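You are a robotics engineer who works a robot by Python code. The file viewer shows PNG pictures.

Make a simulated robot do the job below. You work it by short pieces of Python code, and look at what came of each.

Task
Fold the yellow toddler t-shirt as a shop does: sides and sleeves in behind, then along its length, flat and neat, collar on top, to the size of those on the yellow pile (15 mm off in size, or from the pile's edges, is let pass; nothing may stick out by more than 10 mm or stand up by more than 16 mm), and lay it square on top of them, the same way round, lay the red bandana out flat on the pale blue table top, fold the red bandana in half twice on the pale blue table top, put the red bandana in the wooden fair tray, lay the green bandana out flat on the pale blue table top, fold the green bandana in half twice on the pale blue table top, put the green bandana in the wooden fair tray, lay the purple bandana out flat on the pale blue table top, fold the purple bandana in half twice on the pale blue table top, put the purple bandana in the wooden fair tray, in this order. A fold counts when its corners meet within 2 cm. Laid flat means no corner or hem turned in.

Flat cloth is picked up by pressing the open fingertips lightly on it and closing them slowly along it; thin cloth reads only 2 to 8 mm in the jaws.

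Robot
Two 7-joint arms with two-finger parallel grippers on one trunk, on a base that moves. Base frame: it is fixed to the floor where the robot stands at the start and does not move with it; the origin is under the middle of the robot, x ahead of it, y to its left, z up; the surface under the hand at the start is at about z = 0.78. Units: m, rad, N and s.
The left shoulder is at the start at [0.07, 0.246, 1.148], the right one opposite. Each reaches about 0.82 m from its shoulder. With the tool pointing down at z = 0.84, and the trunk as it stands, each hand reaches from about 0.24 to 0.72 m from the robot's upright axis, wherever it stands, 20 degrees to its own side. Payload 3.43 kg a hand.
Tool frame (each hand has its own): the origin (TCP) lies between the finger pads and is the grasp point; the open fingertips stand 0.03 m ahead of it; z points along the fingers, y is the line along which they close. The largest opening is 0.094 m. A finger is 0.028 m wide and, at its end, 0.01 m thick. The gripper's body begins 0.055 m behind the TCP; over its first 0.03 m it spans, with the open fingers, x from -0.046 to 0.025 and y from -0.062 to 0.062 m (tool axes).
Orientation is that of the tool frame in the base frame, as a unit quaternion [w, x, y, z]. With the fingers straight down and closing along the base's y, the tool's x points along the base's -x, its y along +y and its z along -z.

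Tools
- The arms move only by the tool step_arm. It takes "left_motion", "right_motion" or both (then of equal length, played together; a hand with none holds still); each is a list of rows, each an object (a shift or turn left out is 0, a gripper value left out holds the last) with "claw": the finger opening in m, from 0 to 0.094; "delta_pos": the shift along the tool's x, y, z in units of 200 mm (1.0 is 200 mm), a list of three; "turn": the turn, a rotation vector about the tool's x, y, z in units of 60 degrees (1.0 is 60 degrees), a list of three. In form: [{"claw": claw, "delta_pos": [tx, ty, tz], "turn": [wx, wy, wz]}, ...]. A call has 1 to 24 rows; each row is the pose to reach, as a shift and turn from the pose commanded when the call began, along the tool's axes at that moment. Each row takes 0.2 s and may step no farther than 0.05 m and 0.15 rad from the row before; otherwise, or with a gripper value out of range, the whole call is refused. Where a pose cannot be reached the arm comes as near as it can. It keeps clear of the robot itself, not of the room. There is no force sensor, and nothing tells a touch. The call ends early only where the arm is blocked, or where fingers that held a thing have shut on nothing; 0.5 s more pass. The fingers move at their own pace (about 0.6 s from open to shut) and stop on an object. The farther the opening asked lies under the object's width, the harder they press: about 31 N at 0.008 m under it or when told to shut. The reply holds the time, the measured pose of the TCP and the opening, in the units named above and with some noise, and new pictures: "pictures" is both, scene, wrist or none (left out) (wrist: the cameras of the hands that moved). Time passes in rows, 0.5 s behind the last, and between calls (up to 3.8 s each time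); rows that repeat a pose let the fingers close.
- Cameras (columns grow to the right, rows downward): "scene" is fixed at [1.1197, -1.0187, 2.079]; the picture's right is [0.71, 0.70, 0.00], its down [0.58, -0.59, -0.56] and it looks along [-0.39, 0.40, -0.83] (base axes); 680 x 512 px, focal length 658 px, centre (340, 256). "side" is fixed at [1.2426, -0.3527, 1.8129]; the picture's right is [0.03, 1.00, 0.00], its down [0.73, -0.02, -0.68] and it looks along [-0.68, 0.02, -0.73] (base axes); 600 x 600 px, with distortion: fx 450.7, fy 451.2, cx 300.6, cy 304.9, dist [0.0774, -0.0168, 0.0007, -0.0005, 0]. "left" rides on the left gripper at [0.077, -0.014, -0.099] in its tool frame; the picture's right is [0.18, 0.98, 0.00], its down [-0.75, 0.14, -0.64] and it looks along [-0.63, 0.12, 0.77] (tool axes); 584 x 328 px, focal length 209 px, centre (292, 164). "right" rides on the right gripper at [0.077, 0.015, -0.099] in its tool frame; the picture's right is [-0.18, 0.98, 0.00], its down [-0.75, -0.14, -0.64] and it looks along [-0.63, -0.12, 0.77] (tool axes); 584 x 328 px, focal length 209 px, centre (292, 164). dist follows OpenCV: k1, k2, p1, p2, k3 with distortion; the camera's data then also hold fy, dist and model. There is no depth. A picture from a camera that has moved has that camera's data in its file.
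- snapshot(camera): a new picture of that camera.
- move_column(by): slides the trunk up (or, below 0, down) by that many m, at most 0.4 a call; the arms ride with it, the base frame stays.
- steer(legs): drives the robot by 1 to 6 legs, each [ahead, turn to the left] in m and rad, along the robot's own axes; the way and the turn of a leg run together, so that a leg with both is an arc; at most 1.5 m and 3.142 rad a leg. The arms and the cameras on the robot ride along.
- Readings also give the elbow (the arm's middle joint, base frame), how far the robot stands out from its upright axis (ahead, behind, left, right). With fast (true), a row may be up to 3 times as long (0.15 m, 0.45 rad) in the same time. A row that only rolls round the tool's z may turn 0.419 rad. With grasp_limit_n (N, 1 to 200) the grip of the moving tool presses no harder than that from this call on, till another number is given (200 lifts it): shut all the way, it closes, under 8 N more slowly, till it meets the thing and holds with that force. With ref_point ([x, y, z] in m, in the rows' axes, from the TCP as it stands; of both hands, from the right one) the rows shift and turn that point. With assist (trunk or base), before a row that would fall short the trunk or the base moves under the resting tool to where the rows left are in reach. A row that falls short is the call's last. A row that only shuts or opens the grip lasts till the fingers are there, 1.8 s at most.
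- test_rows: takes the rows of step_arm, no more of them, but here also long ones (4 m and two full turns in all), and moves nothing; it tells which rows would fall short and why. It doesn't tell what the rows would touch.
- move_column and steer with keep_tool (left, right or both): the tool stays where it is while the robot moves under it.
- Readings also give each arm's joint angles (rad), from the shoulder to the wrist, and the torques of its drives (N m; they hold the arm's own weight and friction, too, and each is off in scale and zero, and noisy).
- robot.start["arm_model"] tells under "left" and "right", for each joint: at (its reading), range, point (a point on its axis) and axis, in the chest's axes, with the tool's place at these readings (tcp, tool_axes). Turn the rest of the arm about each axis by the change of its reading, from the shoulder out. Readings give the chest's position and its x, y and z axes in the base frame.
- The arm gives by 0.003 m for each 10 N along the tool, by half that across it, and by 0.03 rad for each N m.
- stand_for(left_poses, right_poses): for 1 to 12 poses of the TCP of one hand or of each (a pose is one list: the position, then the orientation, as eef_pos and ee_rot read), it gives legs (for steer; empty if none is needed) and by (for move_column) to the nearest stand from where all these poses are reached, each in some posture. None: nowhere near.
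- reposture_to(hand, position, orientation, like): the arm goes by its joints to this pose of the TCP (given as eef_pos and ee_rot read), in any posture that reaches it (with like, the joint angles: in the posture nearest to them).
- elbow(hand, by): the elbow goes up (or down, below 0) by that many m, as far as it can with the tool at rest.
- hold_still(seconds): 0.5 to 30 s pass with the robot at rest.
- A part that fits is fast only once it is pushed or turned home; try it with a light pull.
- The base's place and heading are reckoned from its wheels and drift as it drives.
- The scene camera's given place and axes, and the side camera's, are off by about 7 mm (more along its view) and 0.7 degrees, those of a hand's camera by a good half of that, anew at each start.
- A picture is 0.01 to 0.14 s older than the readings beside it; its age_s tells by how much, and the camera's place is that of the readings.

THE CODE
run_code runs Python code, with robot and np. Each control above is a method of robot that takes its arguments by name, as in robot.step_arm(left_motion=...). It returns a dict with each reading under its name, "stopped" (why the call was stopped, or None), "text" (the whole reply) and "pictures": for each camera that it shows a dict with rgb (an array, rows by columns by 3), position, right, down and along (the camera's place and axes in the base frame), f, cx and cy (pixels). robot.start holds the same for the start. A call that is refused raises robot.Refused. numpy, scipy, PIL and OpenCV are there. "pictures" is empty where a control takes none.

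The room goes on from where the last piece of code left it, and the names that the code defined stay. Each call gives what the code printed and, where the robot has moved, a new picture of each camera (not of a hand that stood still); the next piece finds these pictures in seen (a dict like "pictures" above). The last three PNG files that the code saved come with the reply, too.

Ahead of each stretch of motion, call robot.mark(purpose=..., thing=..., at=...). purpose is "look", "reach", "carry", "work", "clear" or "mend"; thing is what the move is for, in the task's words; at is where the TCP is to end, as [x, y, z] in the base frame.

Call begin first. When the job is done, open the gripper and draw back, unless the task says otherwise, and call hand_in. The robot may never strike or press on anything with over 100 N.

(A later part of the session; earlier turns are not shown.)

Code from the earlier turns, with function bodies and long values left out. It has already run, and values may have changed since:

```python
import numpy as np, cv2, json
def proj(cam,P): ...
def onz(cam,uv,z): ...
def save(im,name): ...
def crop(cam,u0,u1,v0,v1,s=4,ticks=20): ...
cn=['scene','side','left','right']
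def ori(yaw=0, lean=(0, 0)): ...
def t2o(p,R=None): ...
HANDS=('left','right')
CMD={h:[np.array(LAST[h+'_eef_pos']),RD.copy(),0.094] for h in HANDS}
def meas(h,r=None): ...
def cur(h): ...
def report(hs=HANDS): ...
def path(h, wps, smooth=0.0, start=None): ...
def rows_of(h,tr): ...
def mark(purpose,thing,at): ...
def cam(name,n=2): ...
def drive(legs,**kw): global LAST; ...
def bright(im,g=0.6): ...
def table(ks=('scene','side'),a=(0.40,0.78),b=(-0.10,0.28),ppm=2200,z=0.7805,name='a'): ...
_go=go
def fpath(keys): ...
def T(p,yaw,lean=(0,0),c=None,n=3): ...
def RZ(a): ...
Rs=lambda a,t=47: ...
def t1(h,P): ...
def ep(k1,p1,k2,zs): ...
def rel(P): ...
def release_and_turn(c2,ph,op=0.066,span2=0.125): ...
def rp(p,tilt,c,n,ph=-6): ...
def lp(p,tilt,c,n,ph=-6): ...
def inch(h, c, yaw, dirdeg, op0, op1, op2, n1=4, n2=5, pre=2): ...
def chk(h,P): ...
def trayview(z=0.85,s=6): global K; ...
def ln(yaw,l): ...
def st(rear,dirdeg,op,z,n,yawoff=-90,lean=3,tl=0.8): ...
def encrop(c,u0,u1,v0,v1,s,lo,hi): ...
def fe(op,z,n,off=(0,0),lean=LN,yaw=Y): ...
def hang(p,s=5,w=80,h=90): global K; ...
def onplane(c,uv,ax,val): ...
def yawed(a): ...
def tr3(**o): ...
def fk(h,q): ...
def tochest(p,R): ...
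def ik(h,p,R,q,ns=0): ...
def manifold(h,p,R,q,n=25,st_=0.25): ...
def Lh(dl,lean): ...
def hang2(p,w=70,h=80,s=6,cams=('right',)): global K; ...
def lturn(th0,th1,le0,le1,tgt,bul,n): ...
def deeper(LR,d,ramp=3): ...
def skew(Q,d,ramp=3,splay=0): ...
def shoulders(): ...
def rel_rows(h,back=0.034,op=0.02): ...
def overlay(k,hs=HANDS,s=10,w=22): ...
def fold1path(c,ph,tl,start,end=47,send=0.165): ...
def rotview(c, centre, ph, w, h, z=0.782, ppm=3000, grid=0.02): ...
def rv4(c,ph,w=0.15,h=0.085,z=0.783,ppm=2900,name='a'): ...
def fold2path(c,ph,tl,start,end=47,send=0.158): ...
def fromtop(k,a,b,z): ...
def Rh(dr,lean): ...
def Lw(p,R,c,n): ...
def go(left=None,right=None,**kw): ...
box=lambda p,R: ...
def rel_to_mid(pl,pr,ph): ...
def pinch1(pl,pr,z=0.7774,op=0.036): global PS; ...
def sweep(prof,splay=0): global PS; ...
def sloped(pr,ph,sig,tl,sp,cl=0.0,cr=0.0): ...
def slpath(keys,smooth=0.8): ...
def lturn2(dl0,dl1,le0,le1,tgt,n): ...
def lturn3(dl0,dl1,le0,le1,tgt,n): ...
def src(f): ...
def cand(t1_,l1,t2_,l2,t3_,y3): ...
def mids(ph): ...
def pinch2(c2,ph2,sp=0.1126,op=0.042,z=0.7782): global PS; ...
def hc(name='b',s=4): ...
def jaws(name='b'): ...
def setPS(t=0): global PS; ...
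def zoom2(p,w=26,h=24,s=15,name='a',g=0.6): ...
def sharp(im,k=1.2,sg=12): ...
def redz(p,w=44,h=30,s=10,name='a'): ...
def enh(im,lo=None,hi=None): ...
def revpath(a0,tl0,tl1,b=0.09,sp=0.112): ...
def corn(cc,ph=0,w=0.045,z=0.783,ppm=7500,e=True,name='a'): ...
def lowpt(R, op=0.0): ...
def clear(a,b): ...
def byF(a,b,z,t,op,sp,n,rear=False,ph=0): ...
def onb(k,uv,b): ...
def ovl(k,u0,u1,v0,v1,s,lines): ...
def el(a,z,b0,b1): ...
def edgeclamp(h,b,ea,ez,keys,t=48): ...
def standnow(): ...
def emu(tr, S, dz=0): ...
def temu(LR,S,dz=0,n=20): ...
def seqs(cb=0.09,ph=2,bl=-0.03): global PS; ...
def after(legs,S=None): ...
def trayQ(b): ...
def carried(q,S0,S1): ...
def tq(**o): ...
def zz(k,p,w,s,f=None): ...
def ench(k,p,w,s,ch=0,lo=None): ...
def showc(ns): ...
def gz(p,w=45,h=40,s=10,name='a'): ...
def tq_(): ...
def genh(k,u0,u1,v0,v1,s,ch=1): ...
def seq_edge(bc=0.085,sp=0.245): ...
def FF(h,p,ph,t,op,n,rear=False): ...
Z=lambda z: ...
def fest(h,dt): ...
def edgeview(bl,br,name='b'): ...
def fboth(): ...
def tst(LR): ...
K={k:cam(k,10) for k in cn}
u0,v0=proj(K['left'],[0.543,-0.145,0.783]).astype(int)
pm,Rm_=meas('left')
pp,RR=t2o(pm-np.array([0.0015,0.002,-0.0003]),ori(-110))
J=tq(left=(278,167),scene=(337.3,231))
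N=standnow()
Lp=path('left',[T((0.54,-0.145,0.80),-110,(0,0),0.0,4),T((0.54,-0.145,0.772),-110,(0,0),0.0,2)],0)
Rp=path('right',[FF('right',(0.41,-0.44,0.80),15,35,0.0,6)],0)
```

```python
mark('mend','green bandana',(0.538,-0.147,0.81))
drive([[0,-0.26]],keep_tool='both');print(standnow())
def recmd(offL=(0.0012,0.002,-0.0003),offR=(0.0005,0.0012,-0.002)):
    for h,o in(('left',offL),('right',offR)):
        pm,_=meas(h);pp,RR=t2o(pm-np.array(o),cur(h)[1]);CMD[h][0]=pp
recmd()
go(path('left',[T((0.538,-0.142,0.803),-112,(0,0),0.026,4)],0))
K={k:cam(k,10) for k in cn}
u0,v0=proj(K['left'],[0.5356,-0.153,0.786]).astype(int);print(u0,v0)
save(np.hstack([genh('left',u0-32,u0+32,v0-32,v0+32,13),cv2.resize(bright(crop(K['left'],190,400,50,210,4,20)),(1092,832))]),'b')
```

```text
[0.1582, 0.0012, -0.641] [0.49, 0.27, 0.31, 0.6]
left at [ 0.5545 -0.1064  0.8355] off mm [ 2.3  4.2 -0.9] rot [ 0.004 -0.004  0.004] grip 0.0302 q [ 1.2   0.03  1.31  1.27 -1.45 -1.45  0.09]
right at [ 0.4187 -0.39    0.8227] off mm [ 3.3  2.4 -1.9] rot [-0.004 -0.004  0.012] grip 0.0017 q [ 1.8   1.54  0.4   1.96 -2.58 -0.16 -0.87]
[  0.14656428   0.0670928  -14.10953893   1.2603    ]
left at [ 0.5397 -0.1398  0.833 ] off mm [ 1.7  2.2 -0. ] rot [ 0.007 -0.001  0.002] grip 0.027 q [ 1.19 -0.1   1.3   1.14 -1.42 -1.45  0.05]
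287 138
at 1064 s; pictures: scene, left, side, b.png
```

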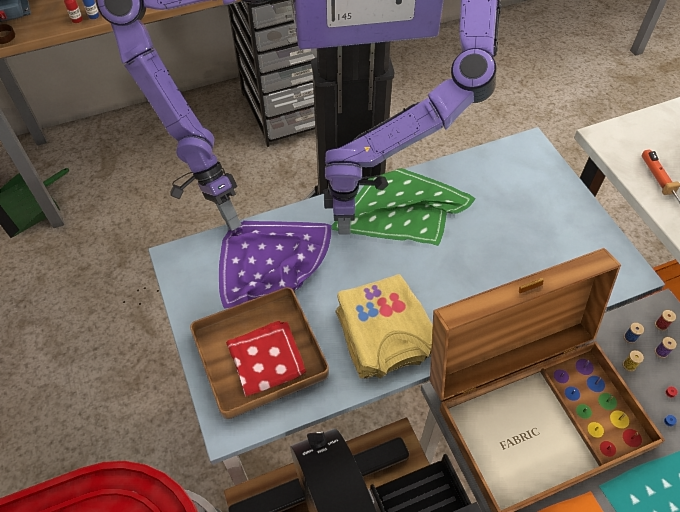

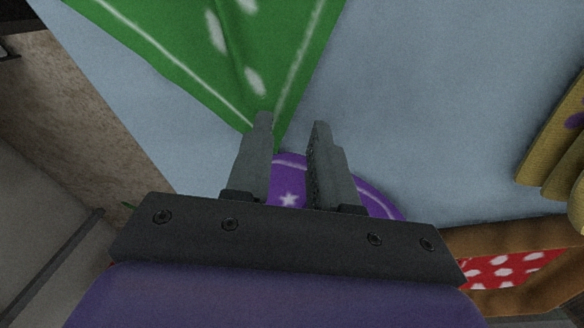

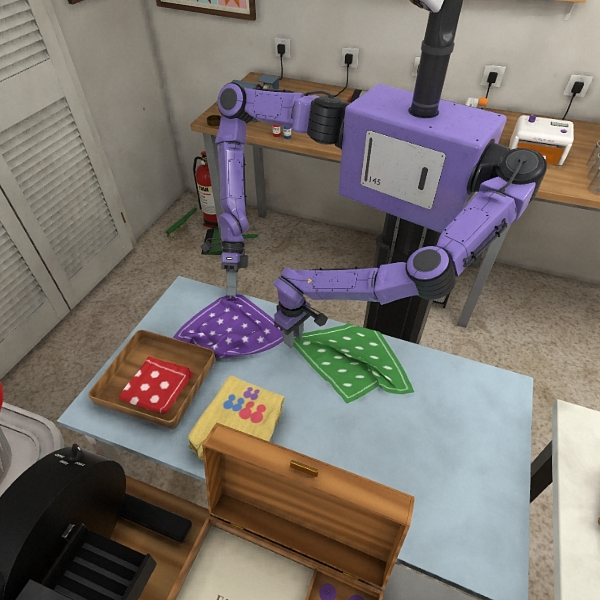

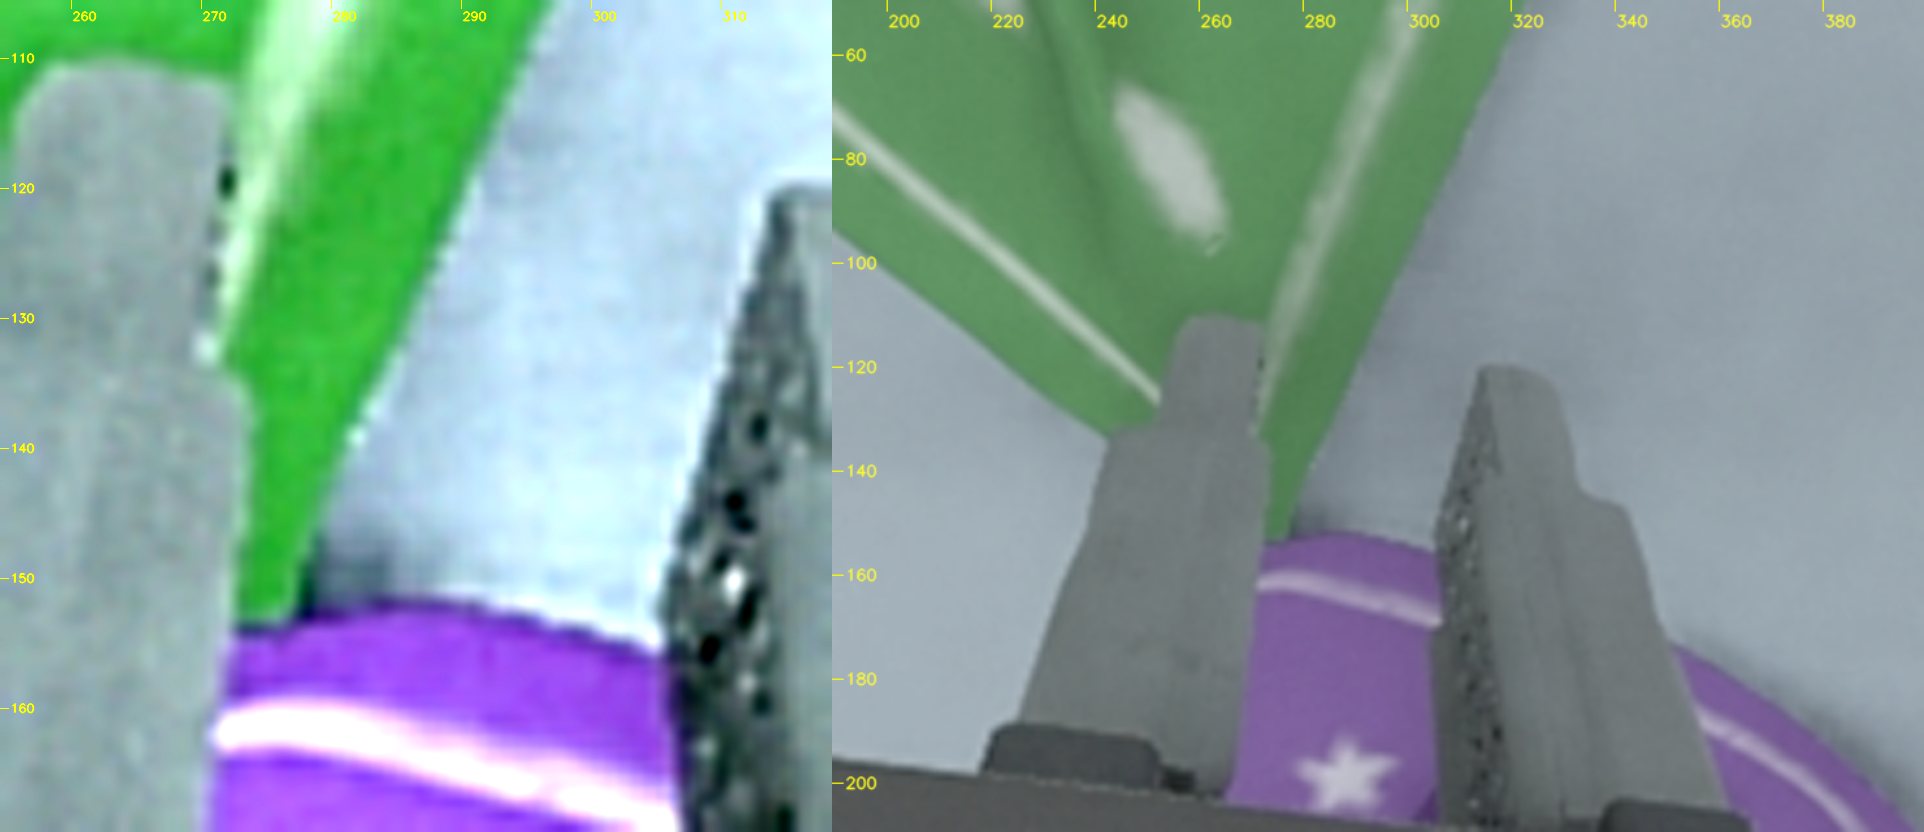

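```python
Jt=onz(K['left'],np.array([277.,153.5]),0.785);print(Jt)
J=Jt+np.array([-0.0058,0.003,0]);d=np.array([0.42,0.907,0]);c_=J+0.0065*d-np.array([0.0017,0.002,0]);print(J,c_)
Lp=path('left',[T((c_[0],c_[1],0.796),-114,(0,0),0.0,4),T((c_[0],c_[1],0.782),-114,(0,0),0.0,2),T((c_[0],c_[1],0.772),-114,(0,0),0.0,2),(None,None,None,1)],0)
p,R,c=cur('right');print(p+0.03*R[:,2],np.linalg.norm((p+0.03*R[:,2]-J)[:2]))
Rp=path('right',[(None,None,None,9),(p-0.042*d,R,c,6)],0)
print(tst((Lp,Rp)));_go(Lp,Rp)
K={k:cam(k,4) for k in cn}
save(np.hstack([bright(crop(K[h],190,400,50,210,4,10)) for h in HANDS]),'b')
gz([0.525,-0.17,0.785],w=26,h=20,s=16,name='a')
```

```text
[ 0.52335271 -0.16637495  0.785     ]
[ 0.51755271 -0.16337495  0.785     ] [ 0.51858271 -0.15947945  0.785     ]
[ 0.43479681 -0.38675378  0.80012544] 0.2382155337633521
every row is in reach
left at [ 0.5186 -0.1606  0.8114] off mm [-0.  -1.1  9.4] rot [-0.013  0.002  0.005] grip 0.0 q [ 1.13 -0.19  1.28  1.02 -1.47 -1.4  -0.01]
right at [ 0.4028 -0.4216  0.8247] off mm [2.3 7.7 0. ] rot [ 0.003 -0.008  0.017] grip 0.0017 q [ 1.68  1.64  0.56  1.9  -1.54 -0.14 -1.99]
at 1067 s; pictures: scene, right, left, side, b.png, a.png
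```

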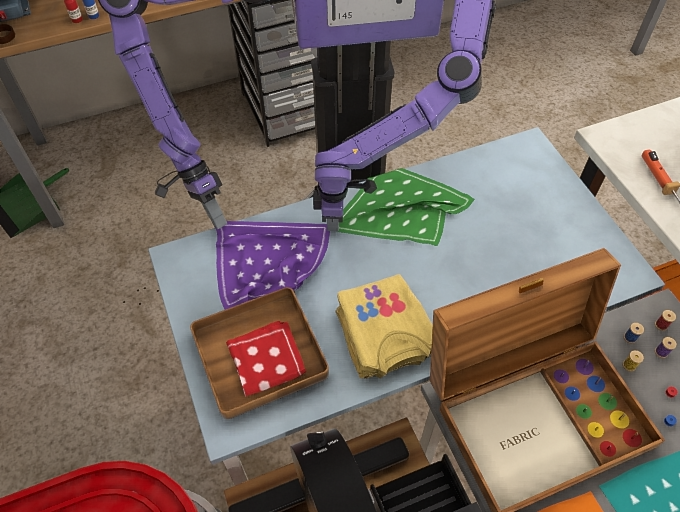

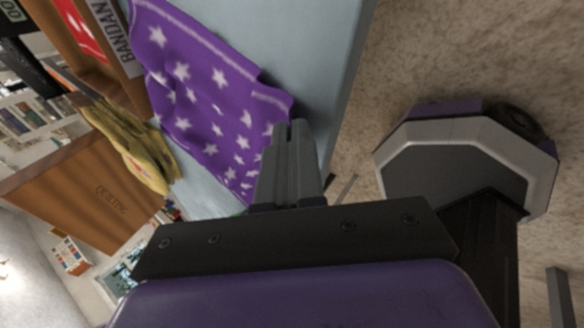

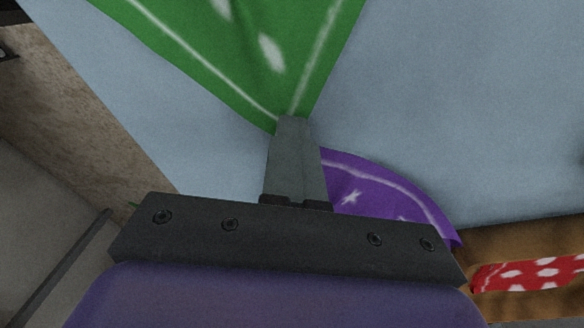

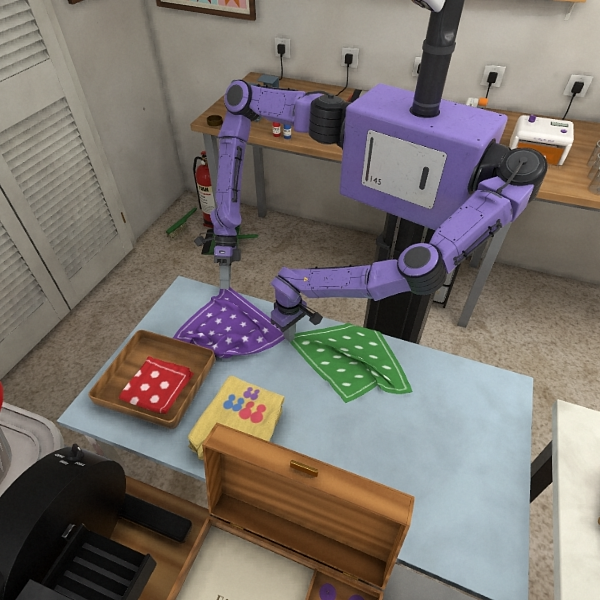

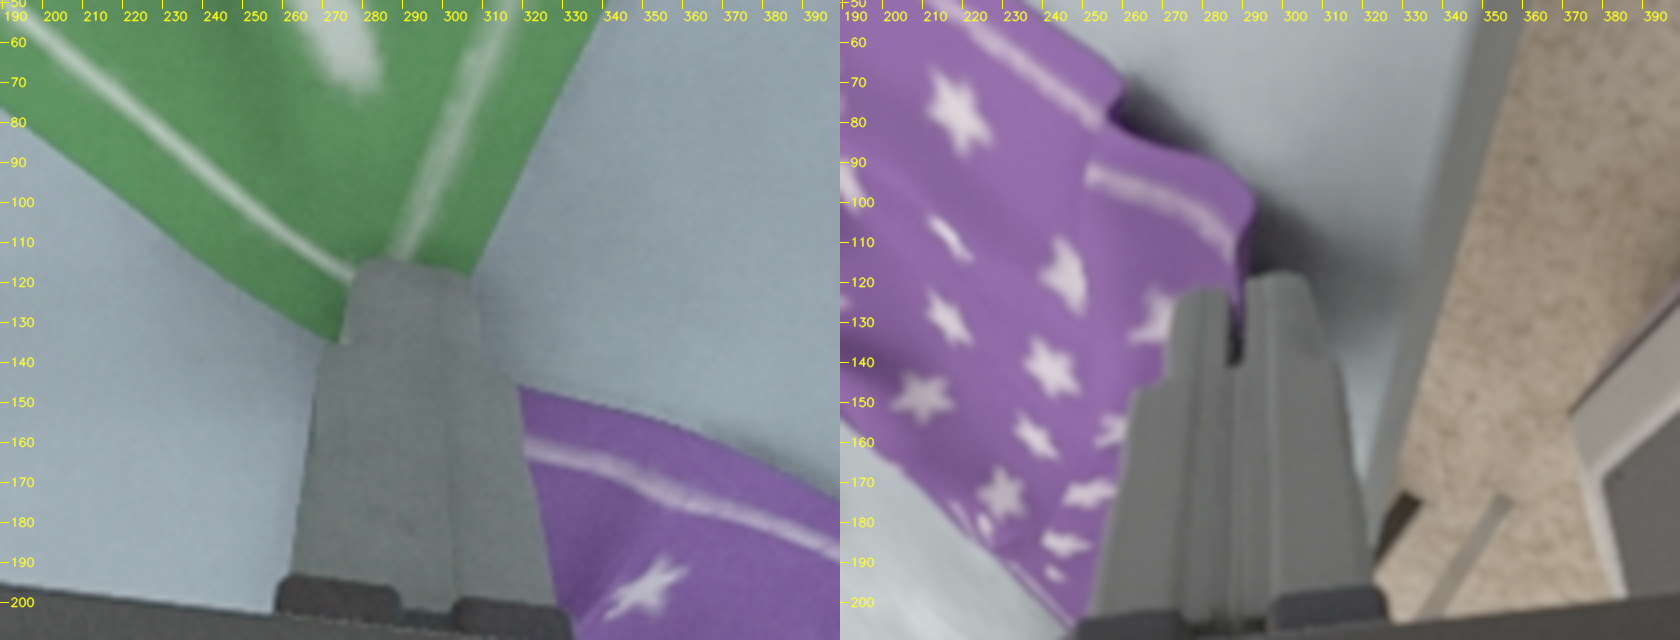

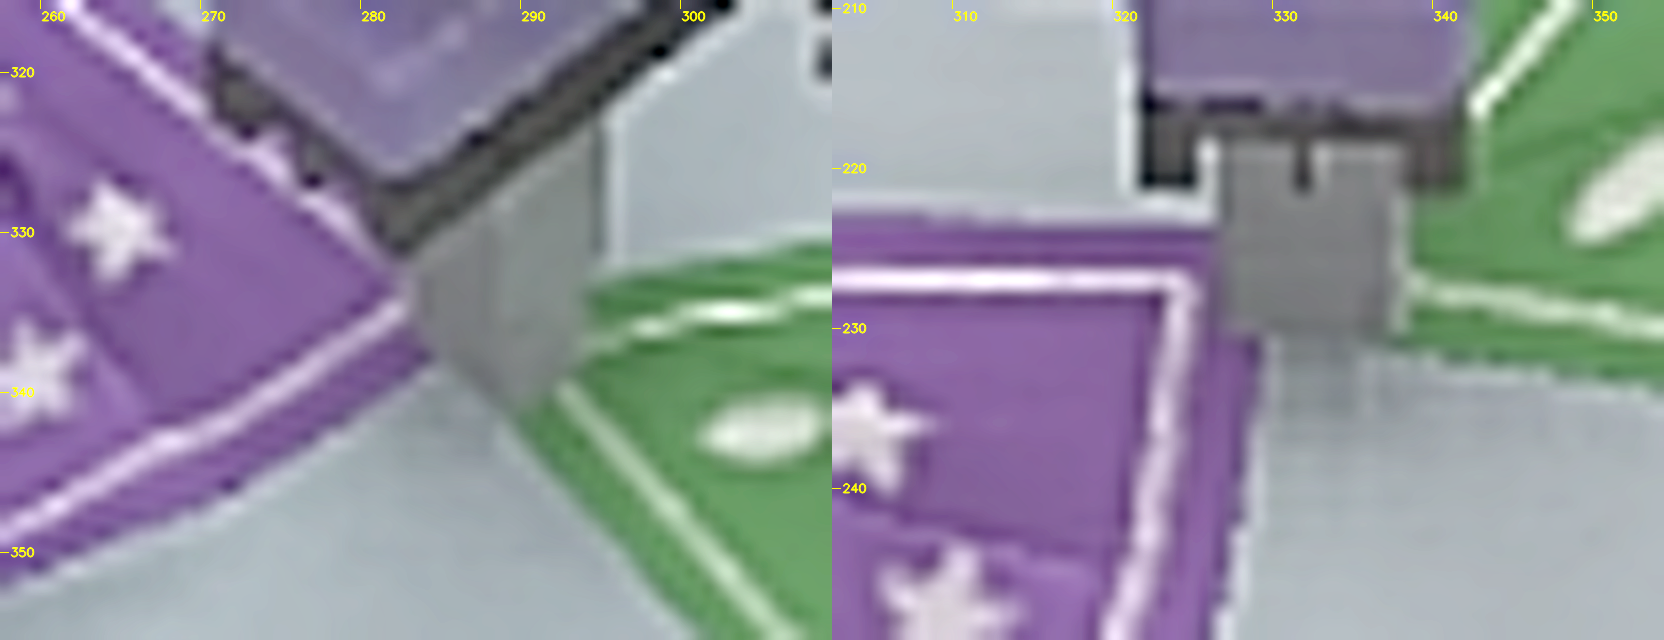

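```python
p,R,c=cur('right');d2=np.array([0.36,0.933,0])
Rp=path('right',[(p-0.026*d2,R,c,5)],0)
print(t1('right',Rp));_go(right=Rp);report(['left'])
K={k:cam(k,4) for k in cn}
save(np.hstack([bright(crop(K[h],190,400,50,210,4,10)) for h in HANDS]),'b')
gz([0.52,-0.175,0.785],w=26,h=20,s=16,name='a')
```

```text
every row is in reach
right at [ 0.394  -0.444   0.8257] off mm [2.8 9.6 1. ] rot [ 0.01  -0.01   0.019] grip 0.0017 q [ 1.81  1.71  0.47  1.85 -1.14 -0.23 -2.41]
left at [ 0.5164 -0.1626  0.8112] off mm [-2.2 -3.1  9.2] rot [-0.016  0.004  0.002] grip 0.0 q [ 1.12 -0.2   1.28  1.02 -1.47 -1.39 -0.01]
at 1069 s; pictures: scene, right, side, b.png, a.png
```

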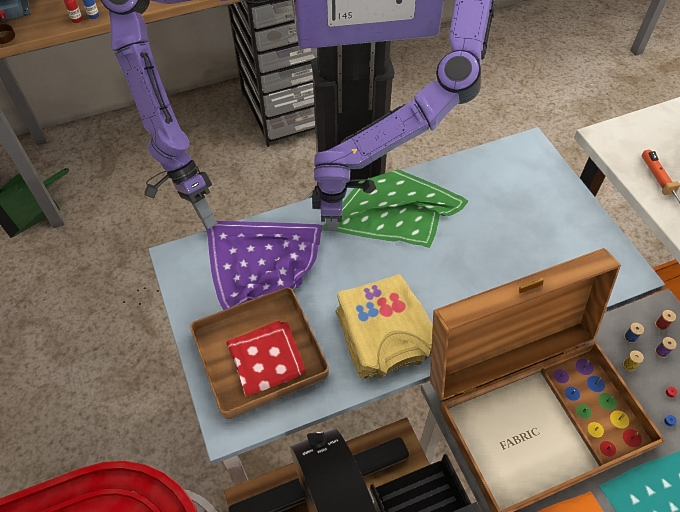

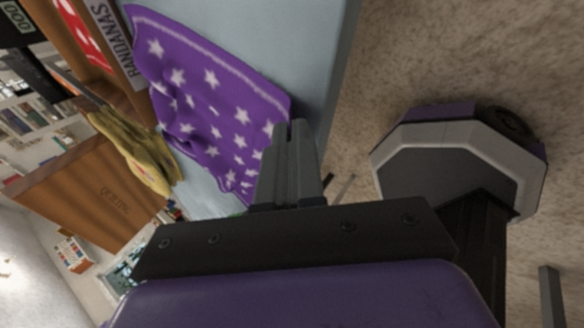

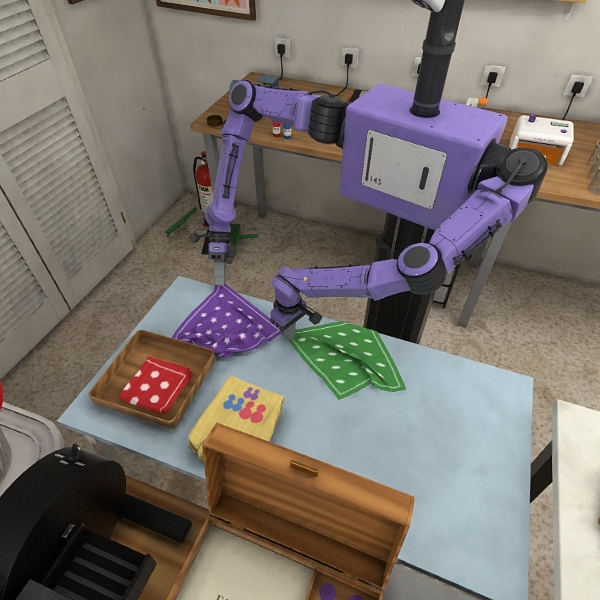

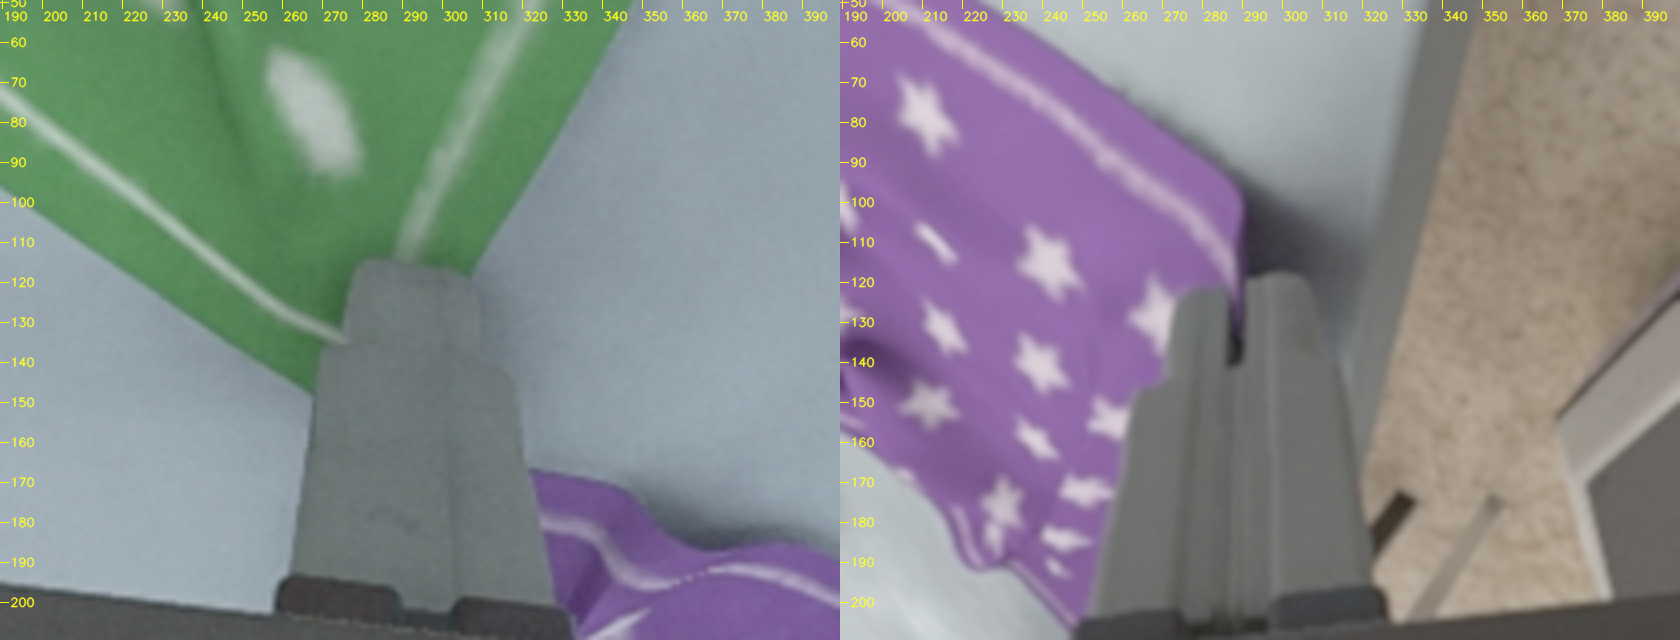

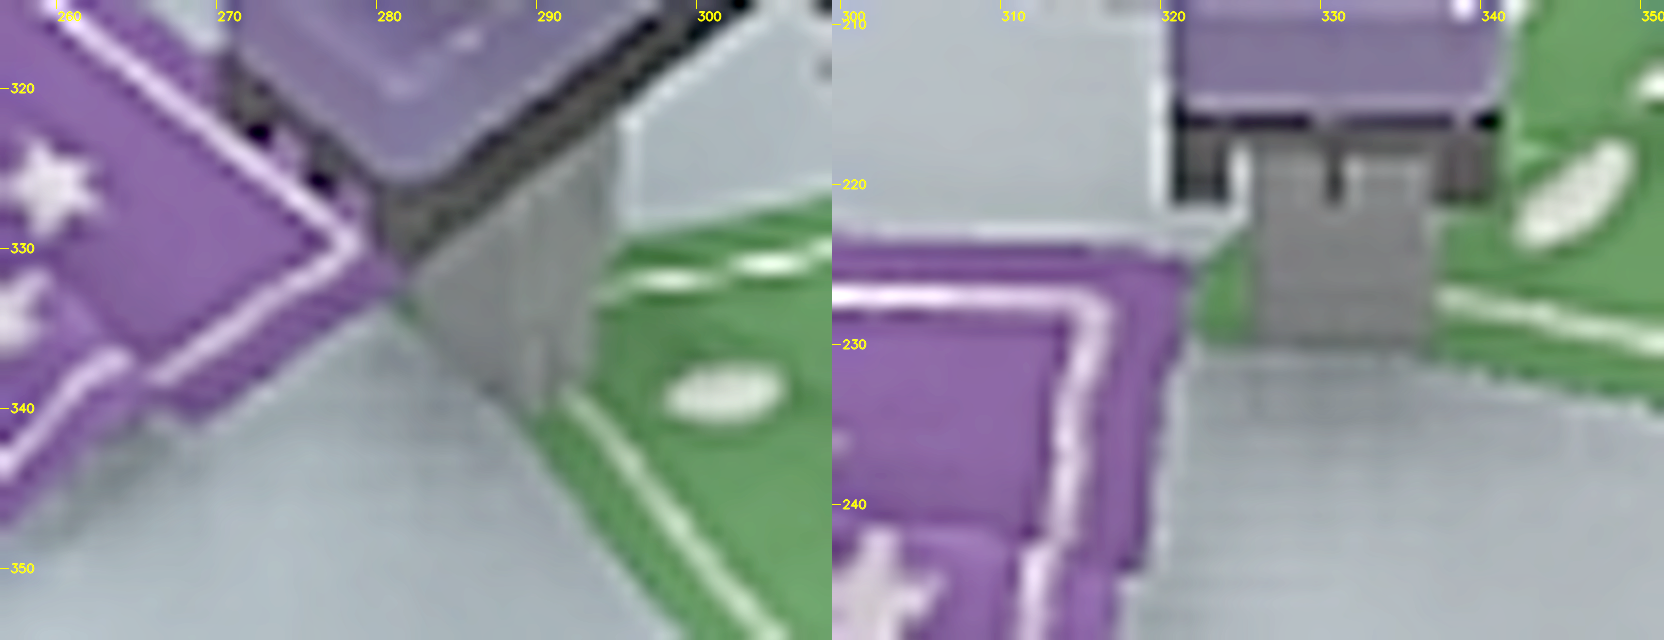

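```python
Rp=path('right',[FF('right',(0.437,-0.415,0.798),12,38,0.0,4),FF('right',(0.452,-0.405,0.796),10,42,0.0,5),(None,None,None,3)],0)
p,R,c=cur('left');tp=p+0.03*R[:,2]
Lp=path('left',[(None,None,None,1),T((tp[0],tp[1],0.779),-114,(0,0),0.0,2),T((tp[0]+0.058,tp[1]+0.004,0.779),-100,(0,0),0.0,8),(None,None,None,1)],0)
print(tst((Lp,Rp)));_go(Lp,Rp)
K={k:cam(k,4) for k in cn}
save(np.hstack([bright(crop(K[h],100,480,20,210,2,20)) for h in HANDS]),'b')
table(ks=('side','scene'),a=(0.36,0.72),b=(-0.48,0.26),ppm=1250,name='a')
```

```text
every row is in reach
left at [ 0.5765 -0.1537  0.8114] off mm [-0.1  1.7  2.4] rot [ 0.002 -0.004  0.003] grip 0.0 q [ 1.13 -0.22  1.33  0.82 -1.42 -1.4   0.04]
right at [ 0.4328 -0.4064  0.8169] off mm [ 0.5  2.1 -1.4] rot [-0.005 -0.001  0.01 ] grip 0.0017 q [ 2.41  1.91 -0.04  1.89 -2.   -0.25 -1.65]
at 1072 s; pictures: scene, right, left, side, b.png, a.png
```

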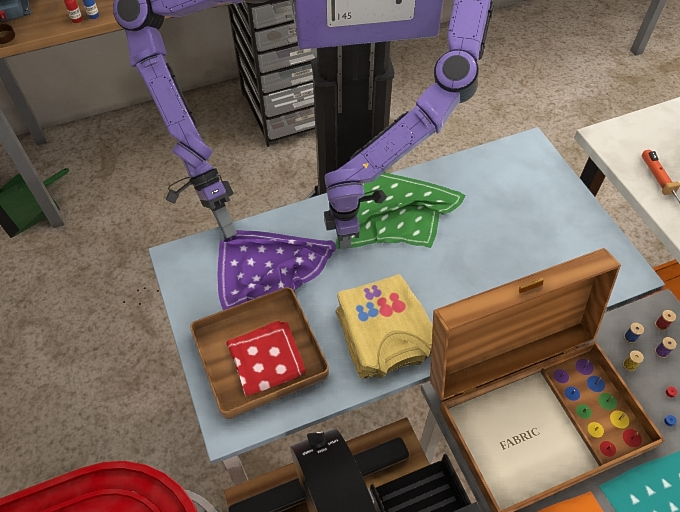

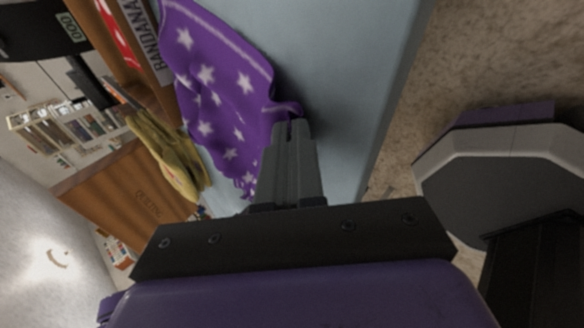

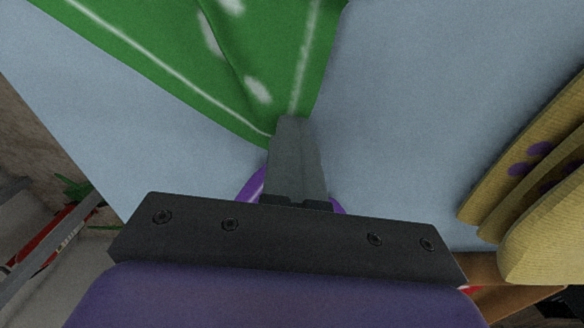

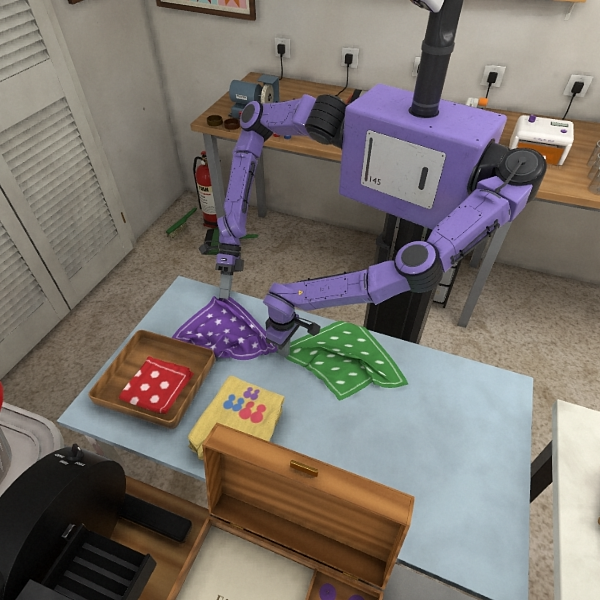

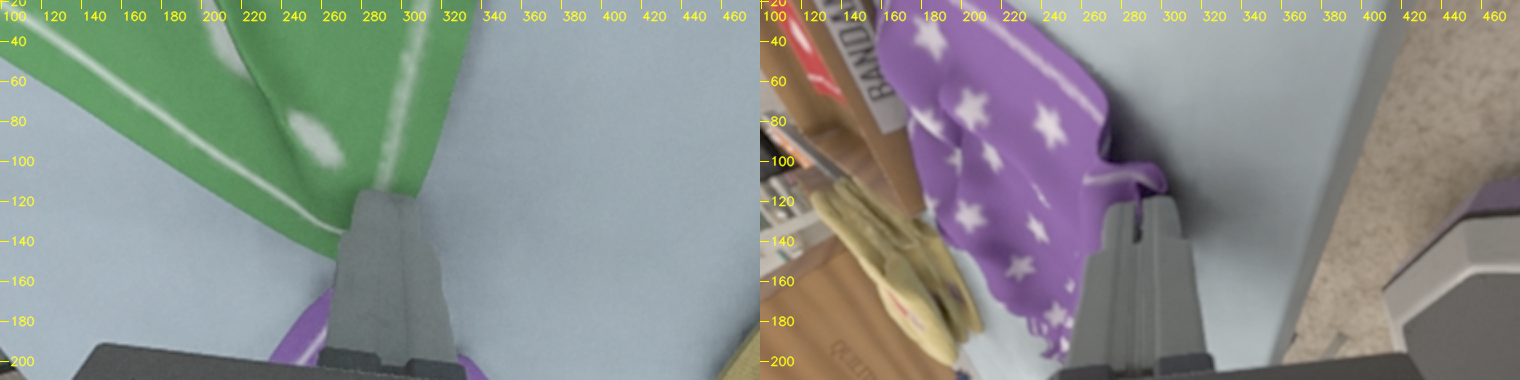

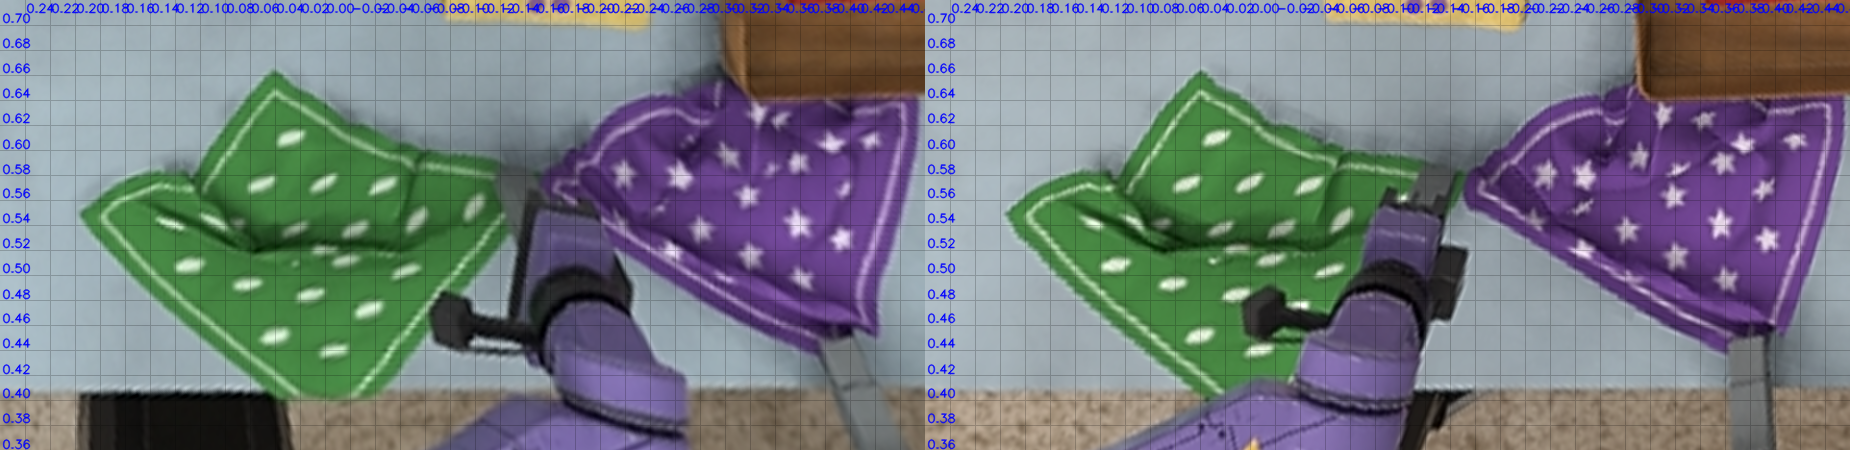

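```python
R1=path('right',[FF('right',(0.437,-0.408,0.795),10,42,0.0,2),FF('right',(0.444,-0.407,0.803),10,42,0.02,2),FF('right',(0.415,-0.412,0.812),10,40,0.02,3)],0)
Rp=R1+path('right',[T((0.44,-0.39,0.855),105,(22,6),0.015,4),T((0.53,-0.28,0.86),122,(5,2),0.012,7),T((0.572,-0.20,0.83),135,(0,0),0.012,6)],0.7,start=R1[-1])
e=np.array([-0.68,0.733,0]);q0=np.array([0.572,-0.172,0])+0.085*e+0.011*np.array([0.733,0.68,0])
Lp=path('left',[T((0.576,-0.155,0.80),-98,(0,0),0.0,2),T(q0+Z(0.805),-47,(0,0),0.0,8),T(q0+Z(0.779),-47,(0,0),0.0,3),T(q0+0.028*e+Z(0.779),-47,(0,0),0.0,5)],0)
n=max(len(Lp),len(Rp));print(min(clear((Lp+[Lp[-1]]*n)[i],Rp[i]) for i in range(len(Rp))),chk('left',Lp),chk('right',Rp),tst((Lp,Rp)))
```

```text
0.046 [0.011 0.111] [0.021 0.078] every row is in reach
at 1072 s; pictures: scene, side
```

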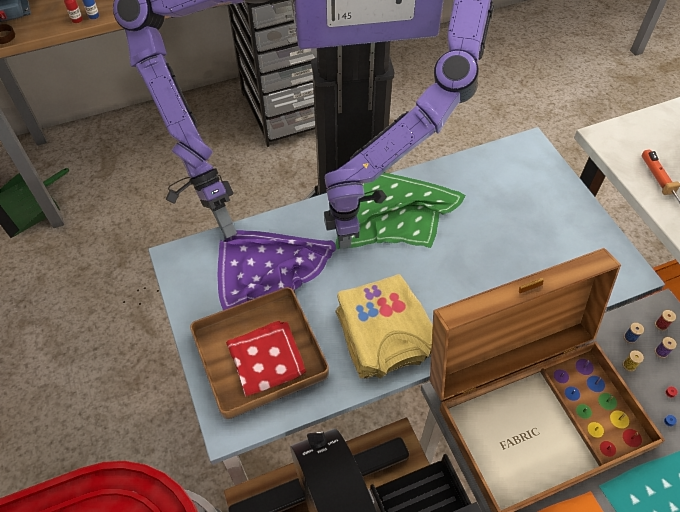

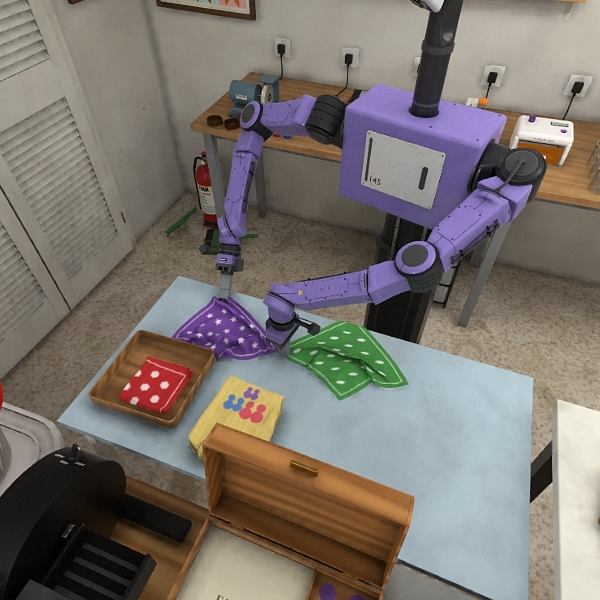

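```python
mark('mend','purple bandana',Rp[-1][0]);go(Lp,Rp)
K={k:cam(k,5) for k in cn}
save(np.hstack([bright(crop(K[h],190,400,50,210,4,10)) for h in HANDS]),'b')
table(ks=('right','side','scene'),a=(0.46,0.66),b=(-0.26,-0.05),ppm=2900,name='a')
```

```text
left at [ 0.5046 -0.0806  0.811 ] off mm [1.4 1.1 2. ] rot [ 0.001 -0.006  0.005] grip 0.0 q [ 1.21  0.08  1.19  1.46 -1.54 -1.36  1.33]
right at [ 0.57   -0.1968  0.8581] off mm [-2.   3.2 -1.9] rot [-0.007 -0.003  0.014] grip 0.0139 q [ 1.7   0.47  0.77  1.66 -1.25 -0.96 -1.25]
at 1078 s; pictures: scene, right, left, side, b.png, a.png
```

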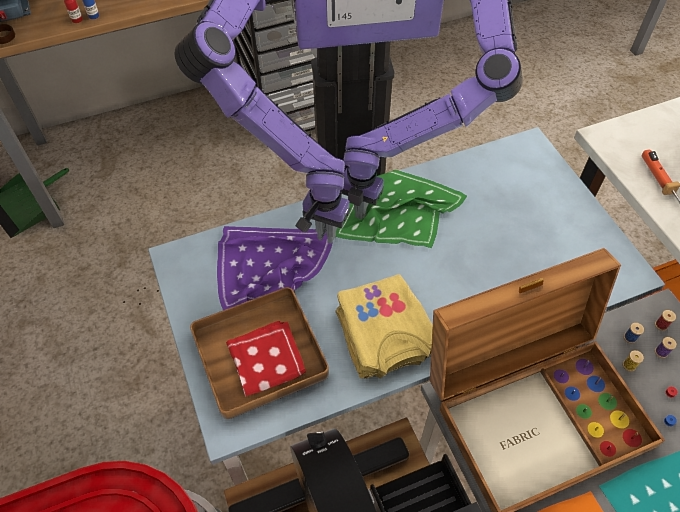

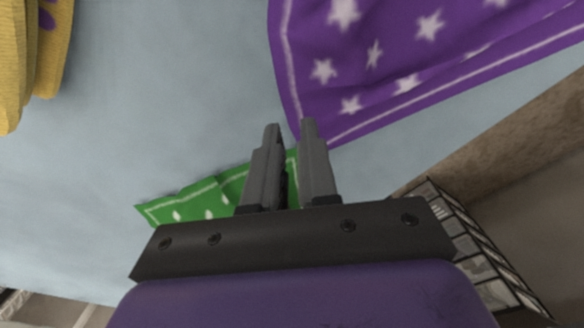

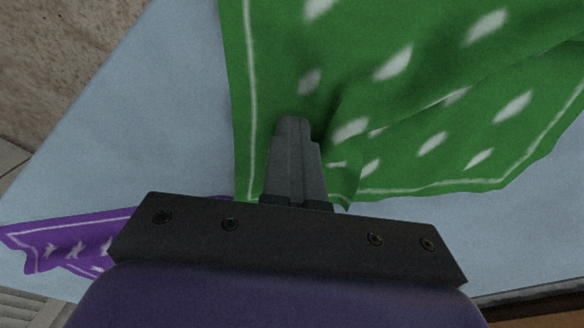

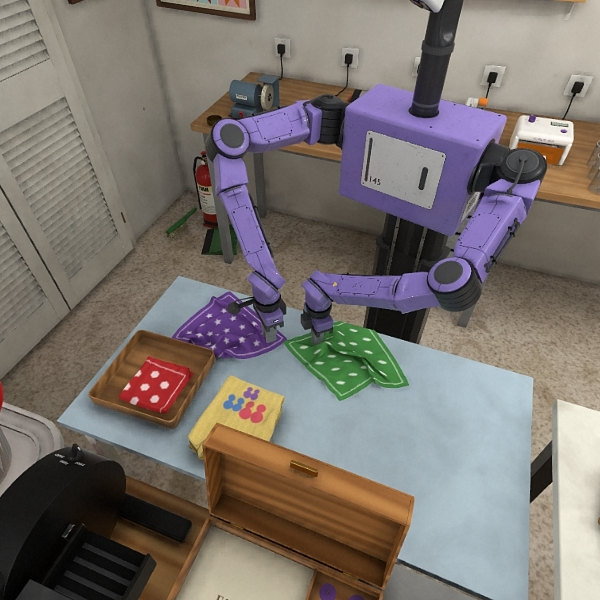

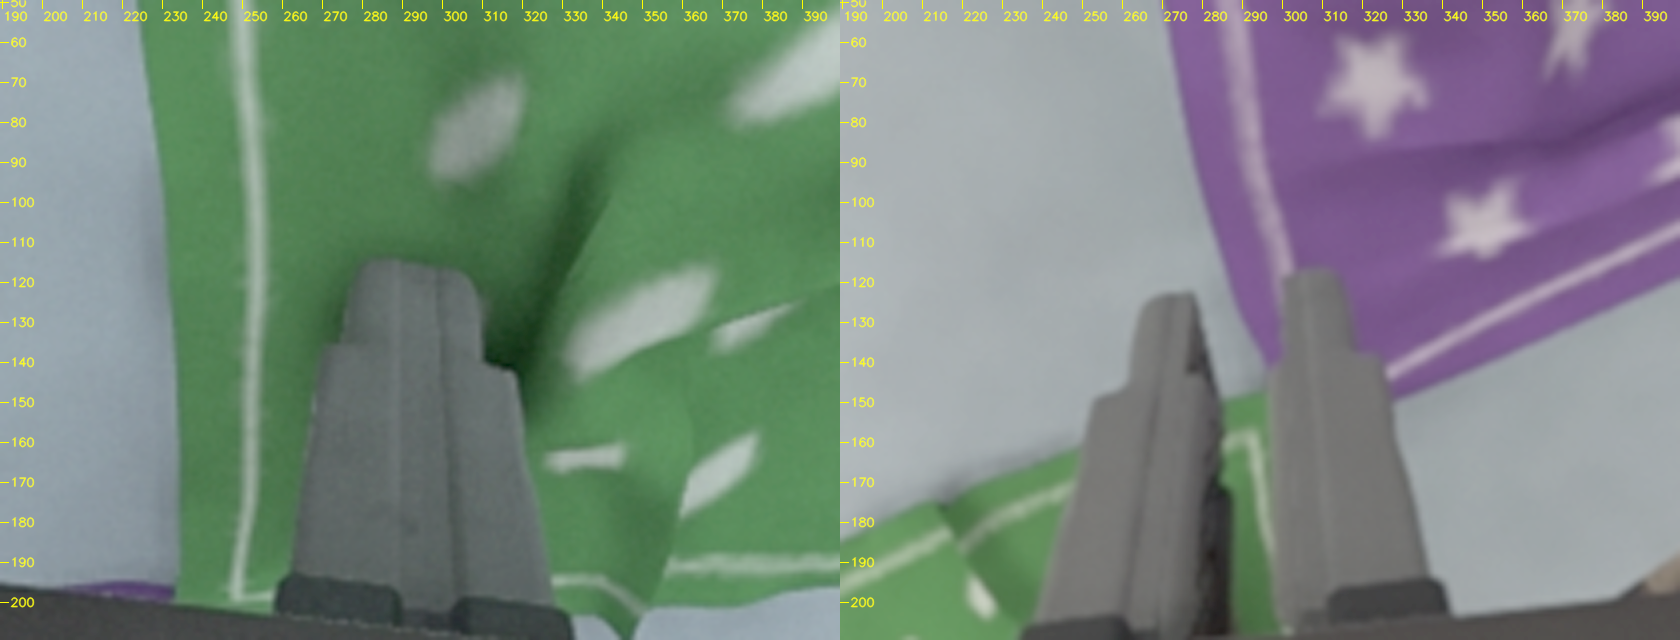

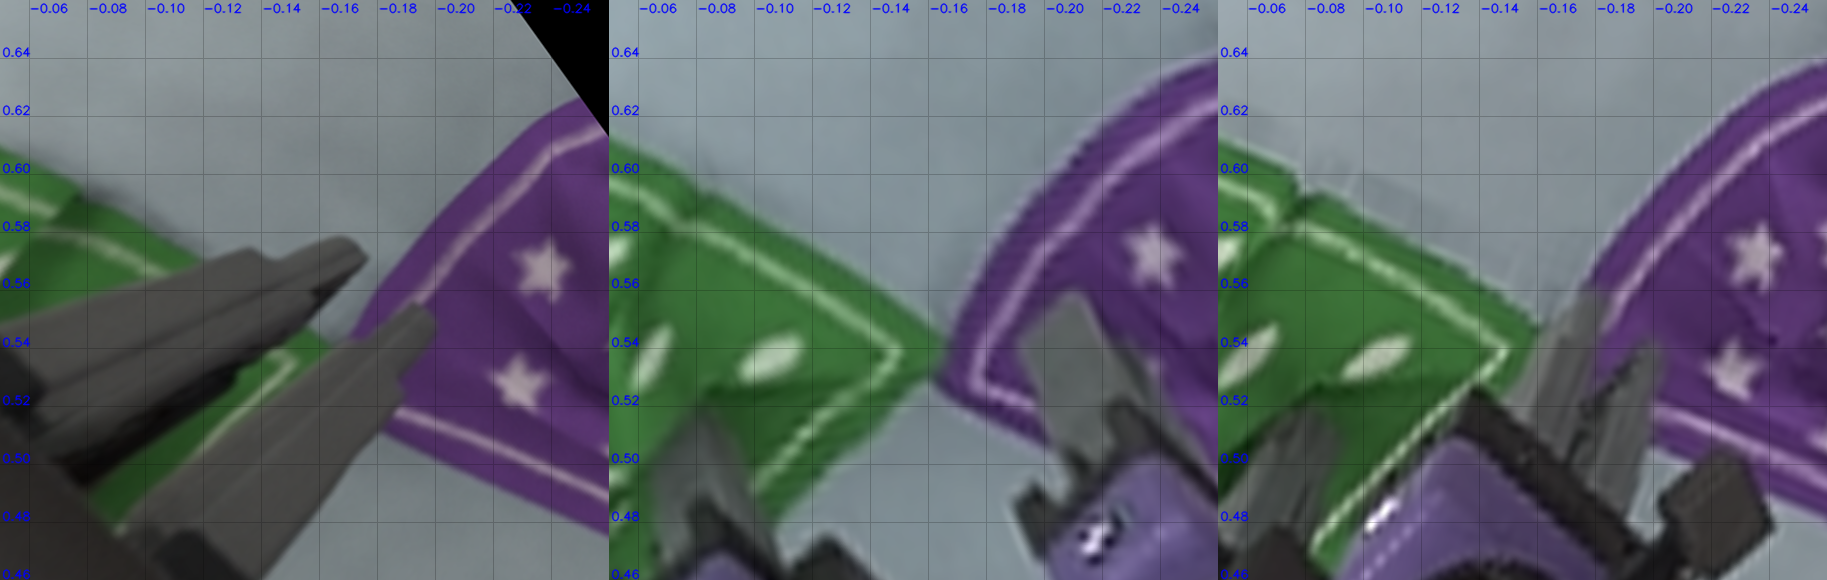

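```python
q1=np.array([0.4885,-0.0965,0]);q2=np.array([0.560,-0.193,0]);e=np.array([-0.62,0.785,0])
Lp=path('left',[T((0.503,-0.082,0.792),-47,(0,0),0.0,2),T(q1+Z(0.792),-47,(0,0),0.0,2),T(q1+Z(0.78),-47,(0,0),0.0,2),T(q1+Z(0.765),-47,(0,0),0.0,2),(None,None,None,1),T(q1+0.032*e+Z(0.765),-47,(0,0),0.0,2),(None,None,None,1)],0)
Rp=path('right',[T(q2+Z(0.795),140,(0,0),0.0,4),T(q2+Z(0.78),140,(0,0),0.0,2),T(q2+Z(0.766),140,(0,0),0.0,2)],0)
print(clear(Lp[7],Rp[-1]),tst((Lp,Rp)))
mark('mend','green bandana',Lp[-1][0]);_go(Lp,Rp)
K={k:cam(k,5) for k in cn}
save(np.hstack([bright(crop(K[h],190,400,50,210,4,10)) for h in HANDS]),'b')
gz([0.53,-0.16,0.785],w=26,h=20,s=16,name='a')
```

```text
0.02 every row is in reach
left at [ 0.4719 -0.0772  0.8111] off mm [ 3.2 -5.8 16.1] rot [-0.016 -0.017  0.005] grip 0.0 q [ 1.21  0.09  1.17  1.54 -1.6  -1.35  1.44]
right at [ 0.5583 -0.1889  0.8096] off mm [-1.7  4.1 13.6] rot [-0.003 -0.006  0.012] grip 0.0 q [ 1.56  0.43  0.78  1.57 -1.34 -0.9  -1.32]
at 1081 s; pictures: scene, right, left, side, b.png, a.png
```

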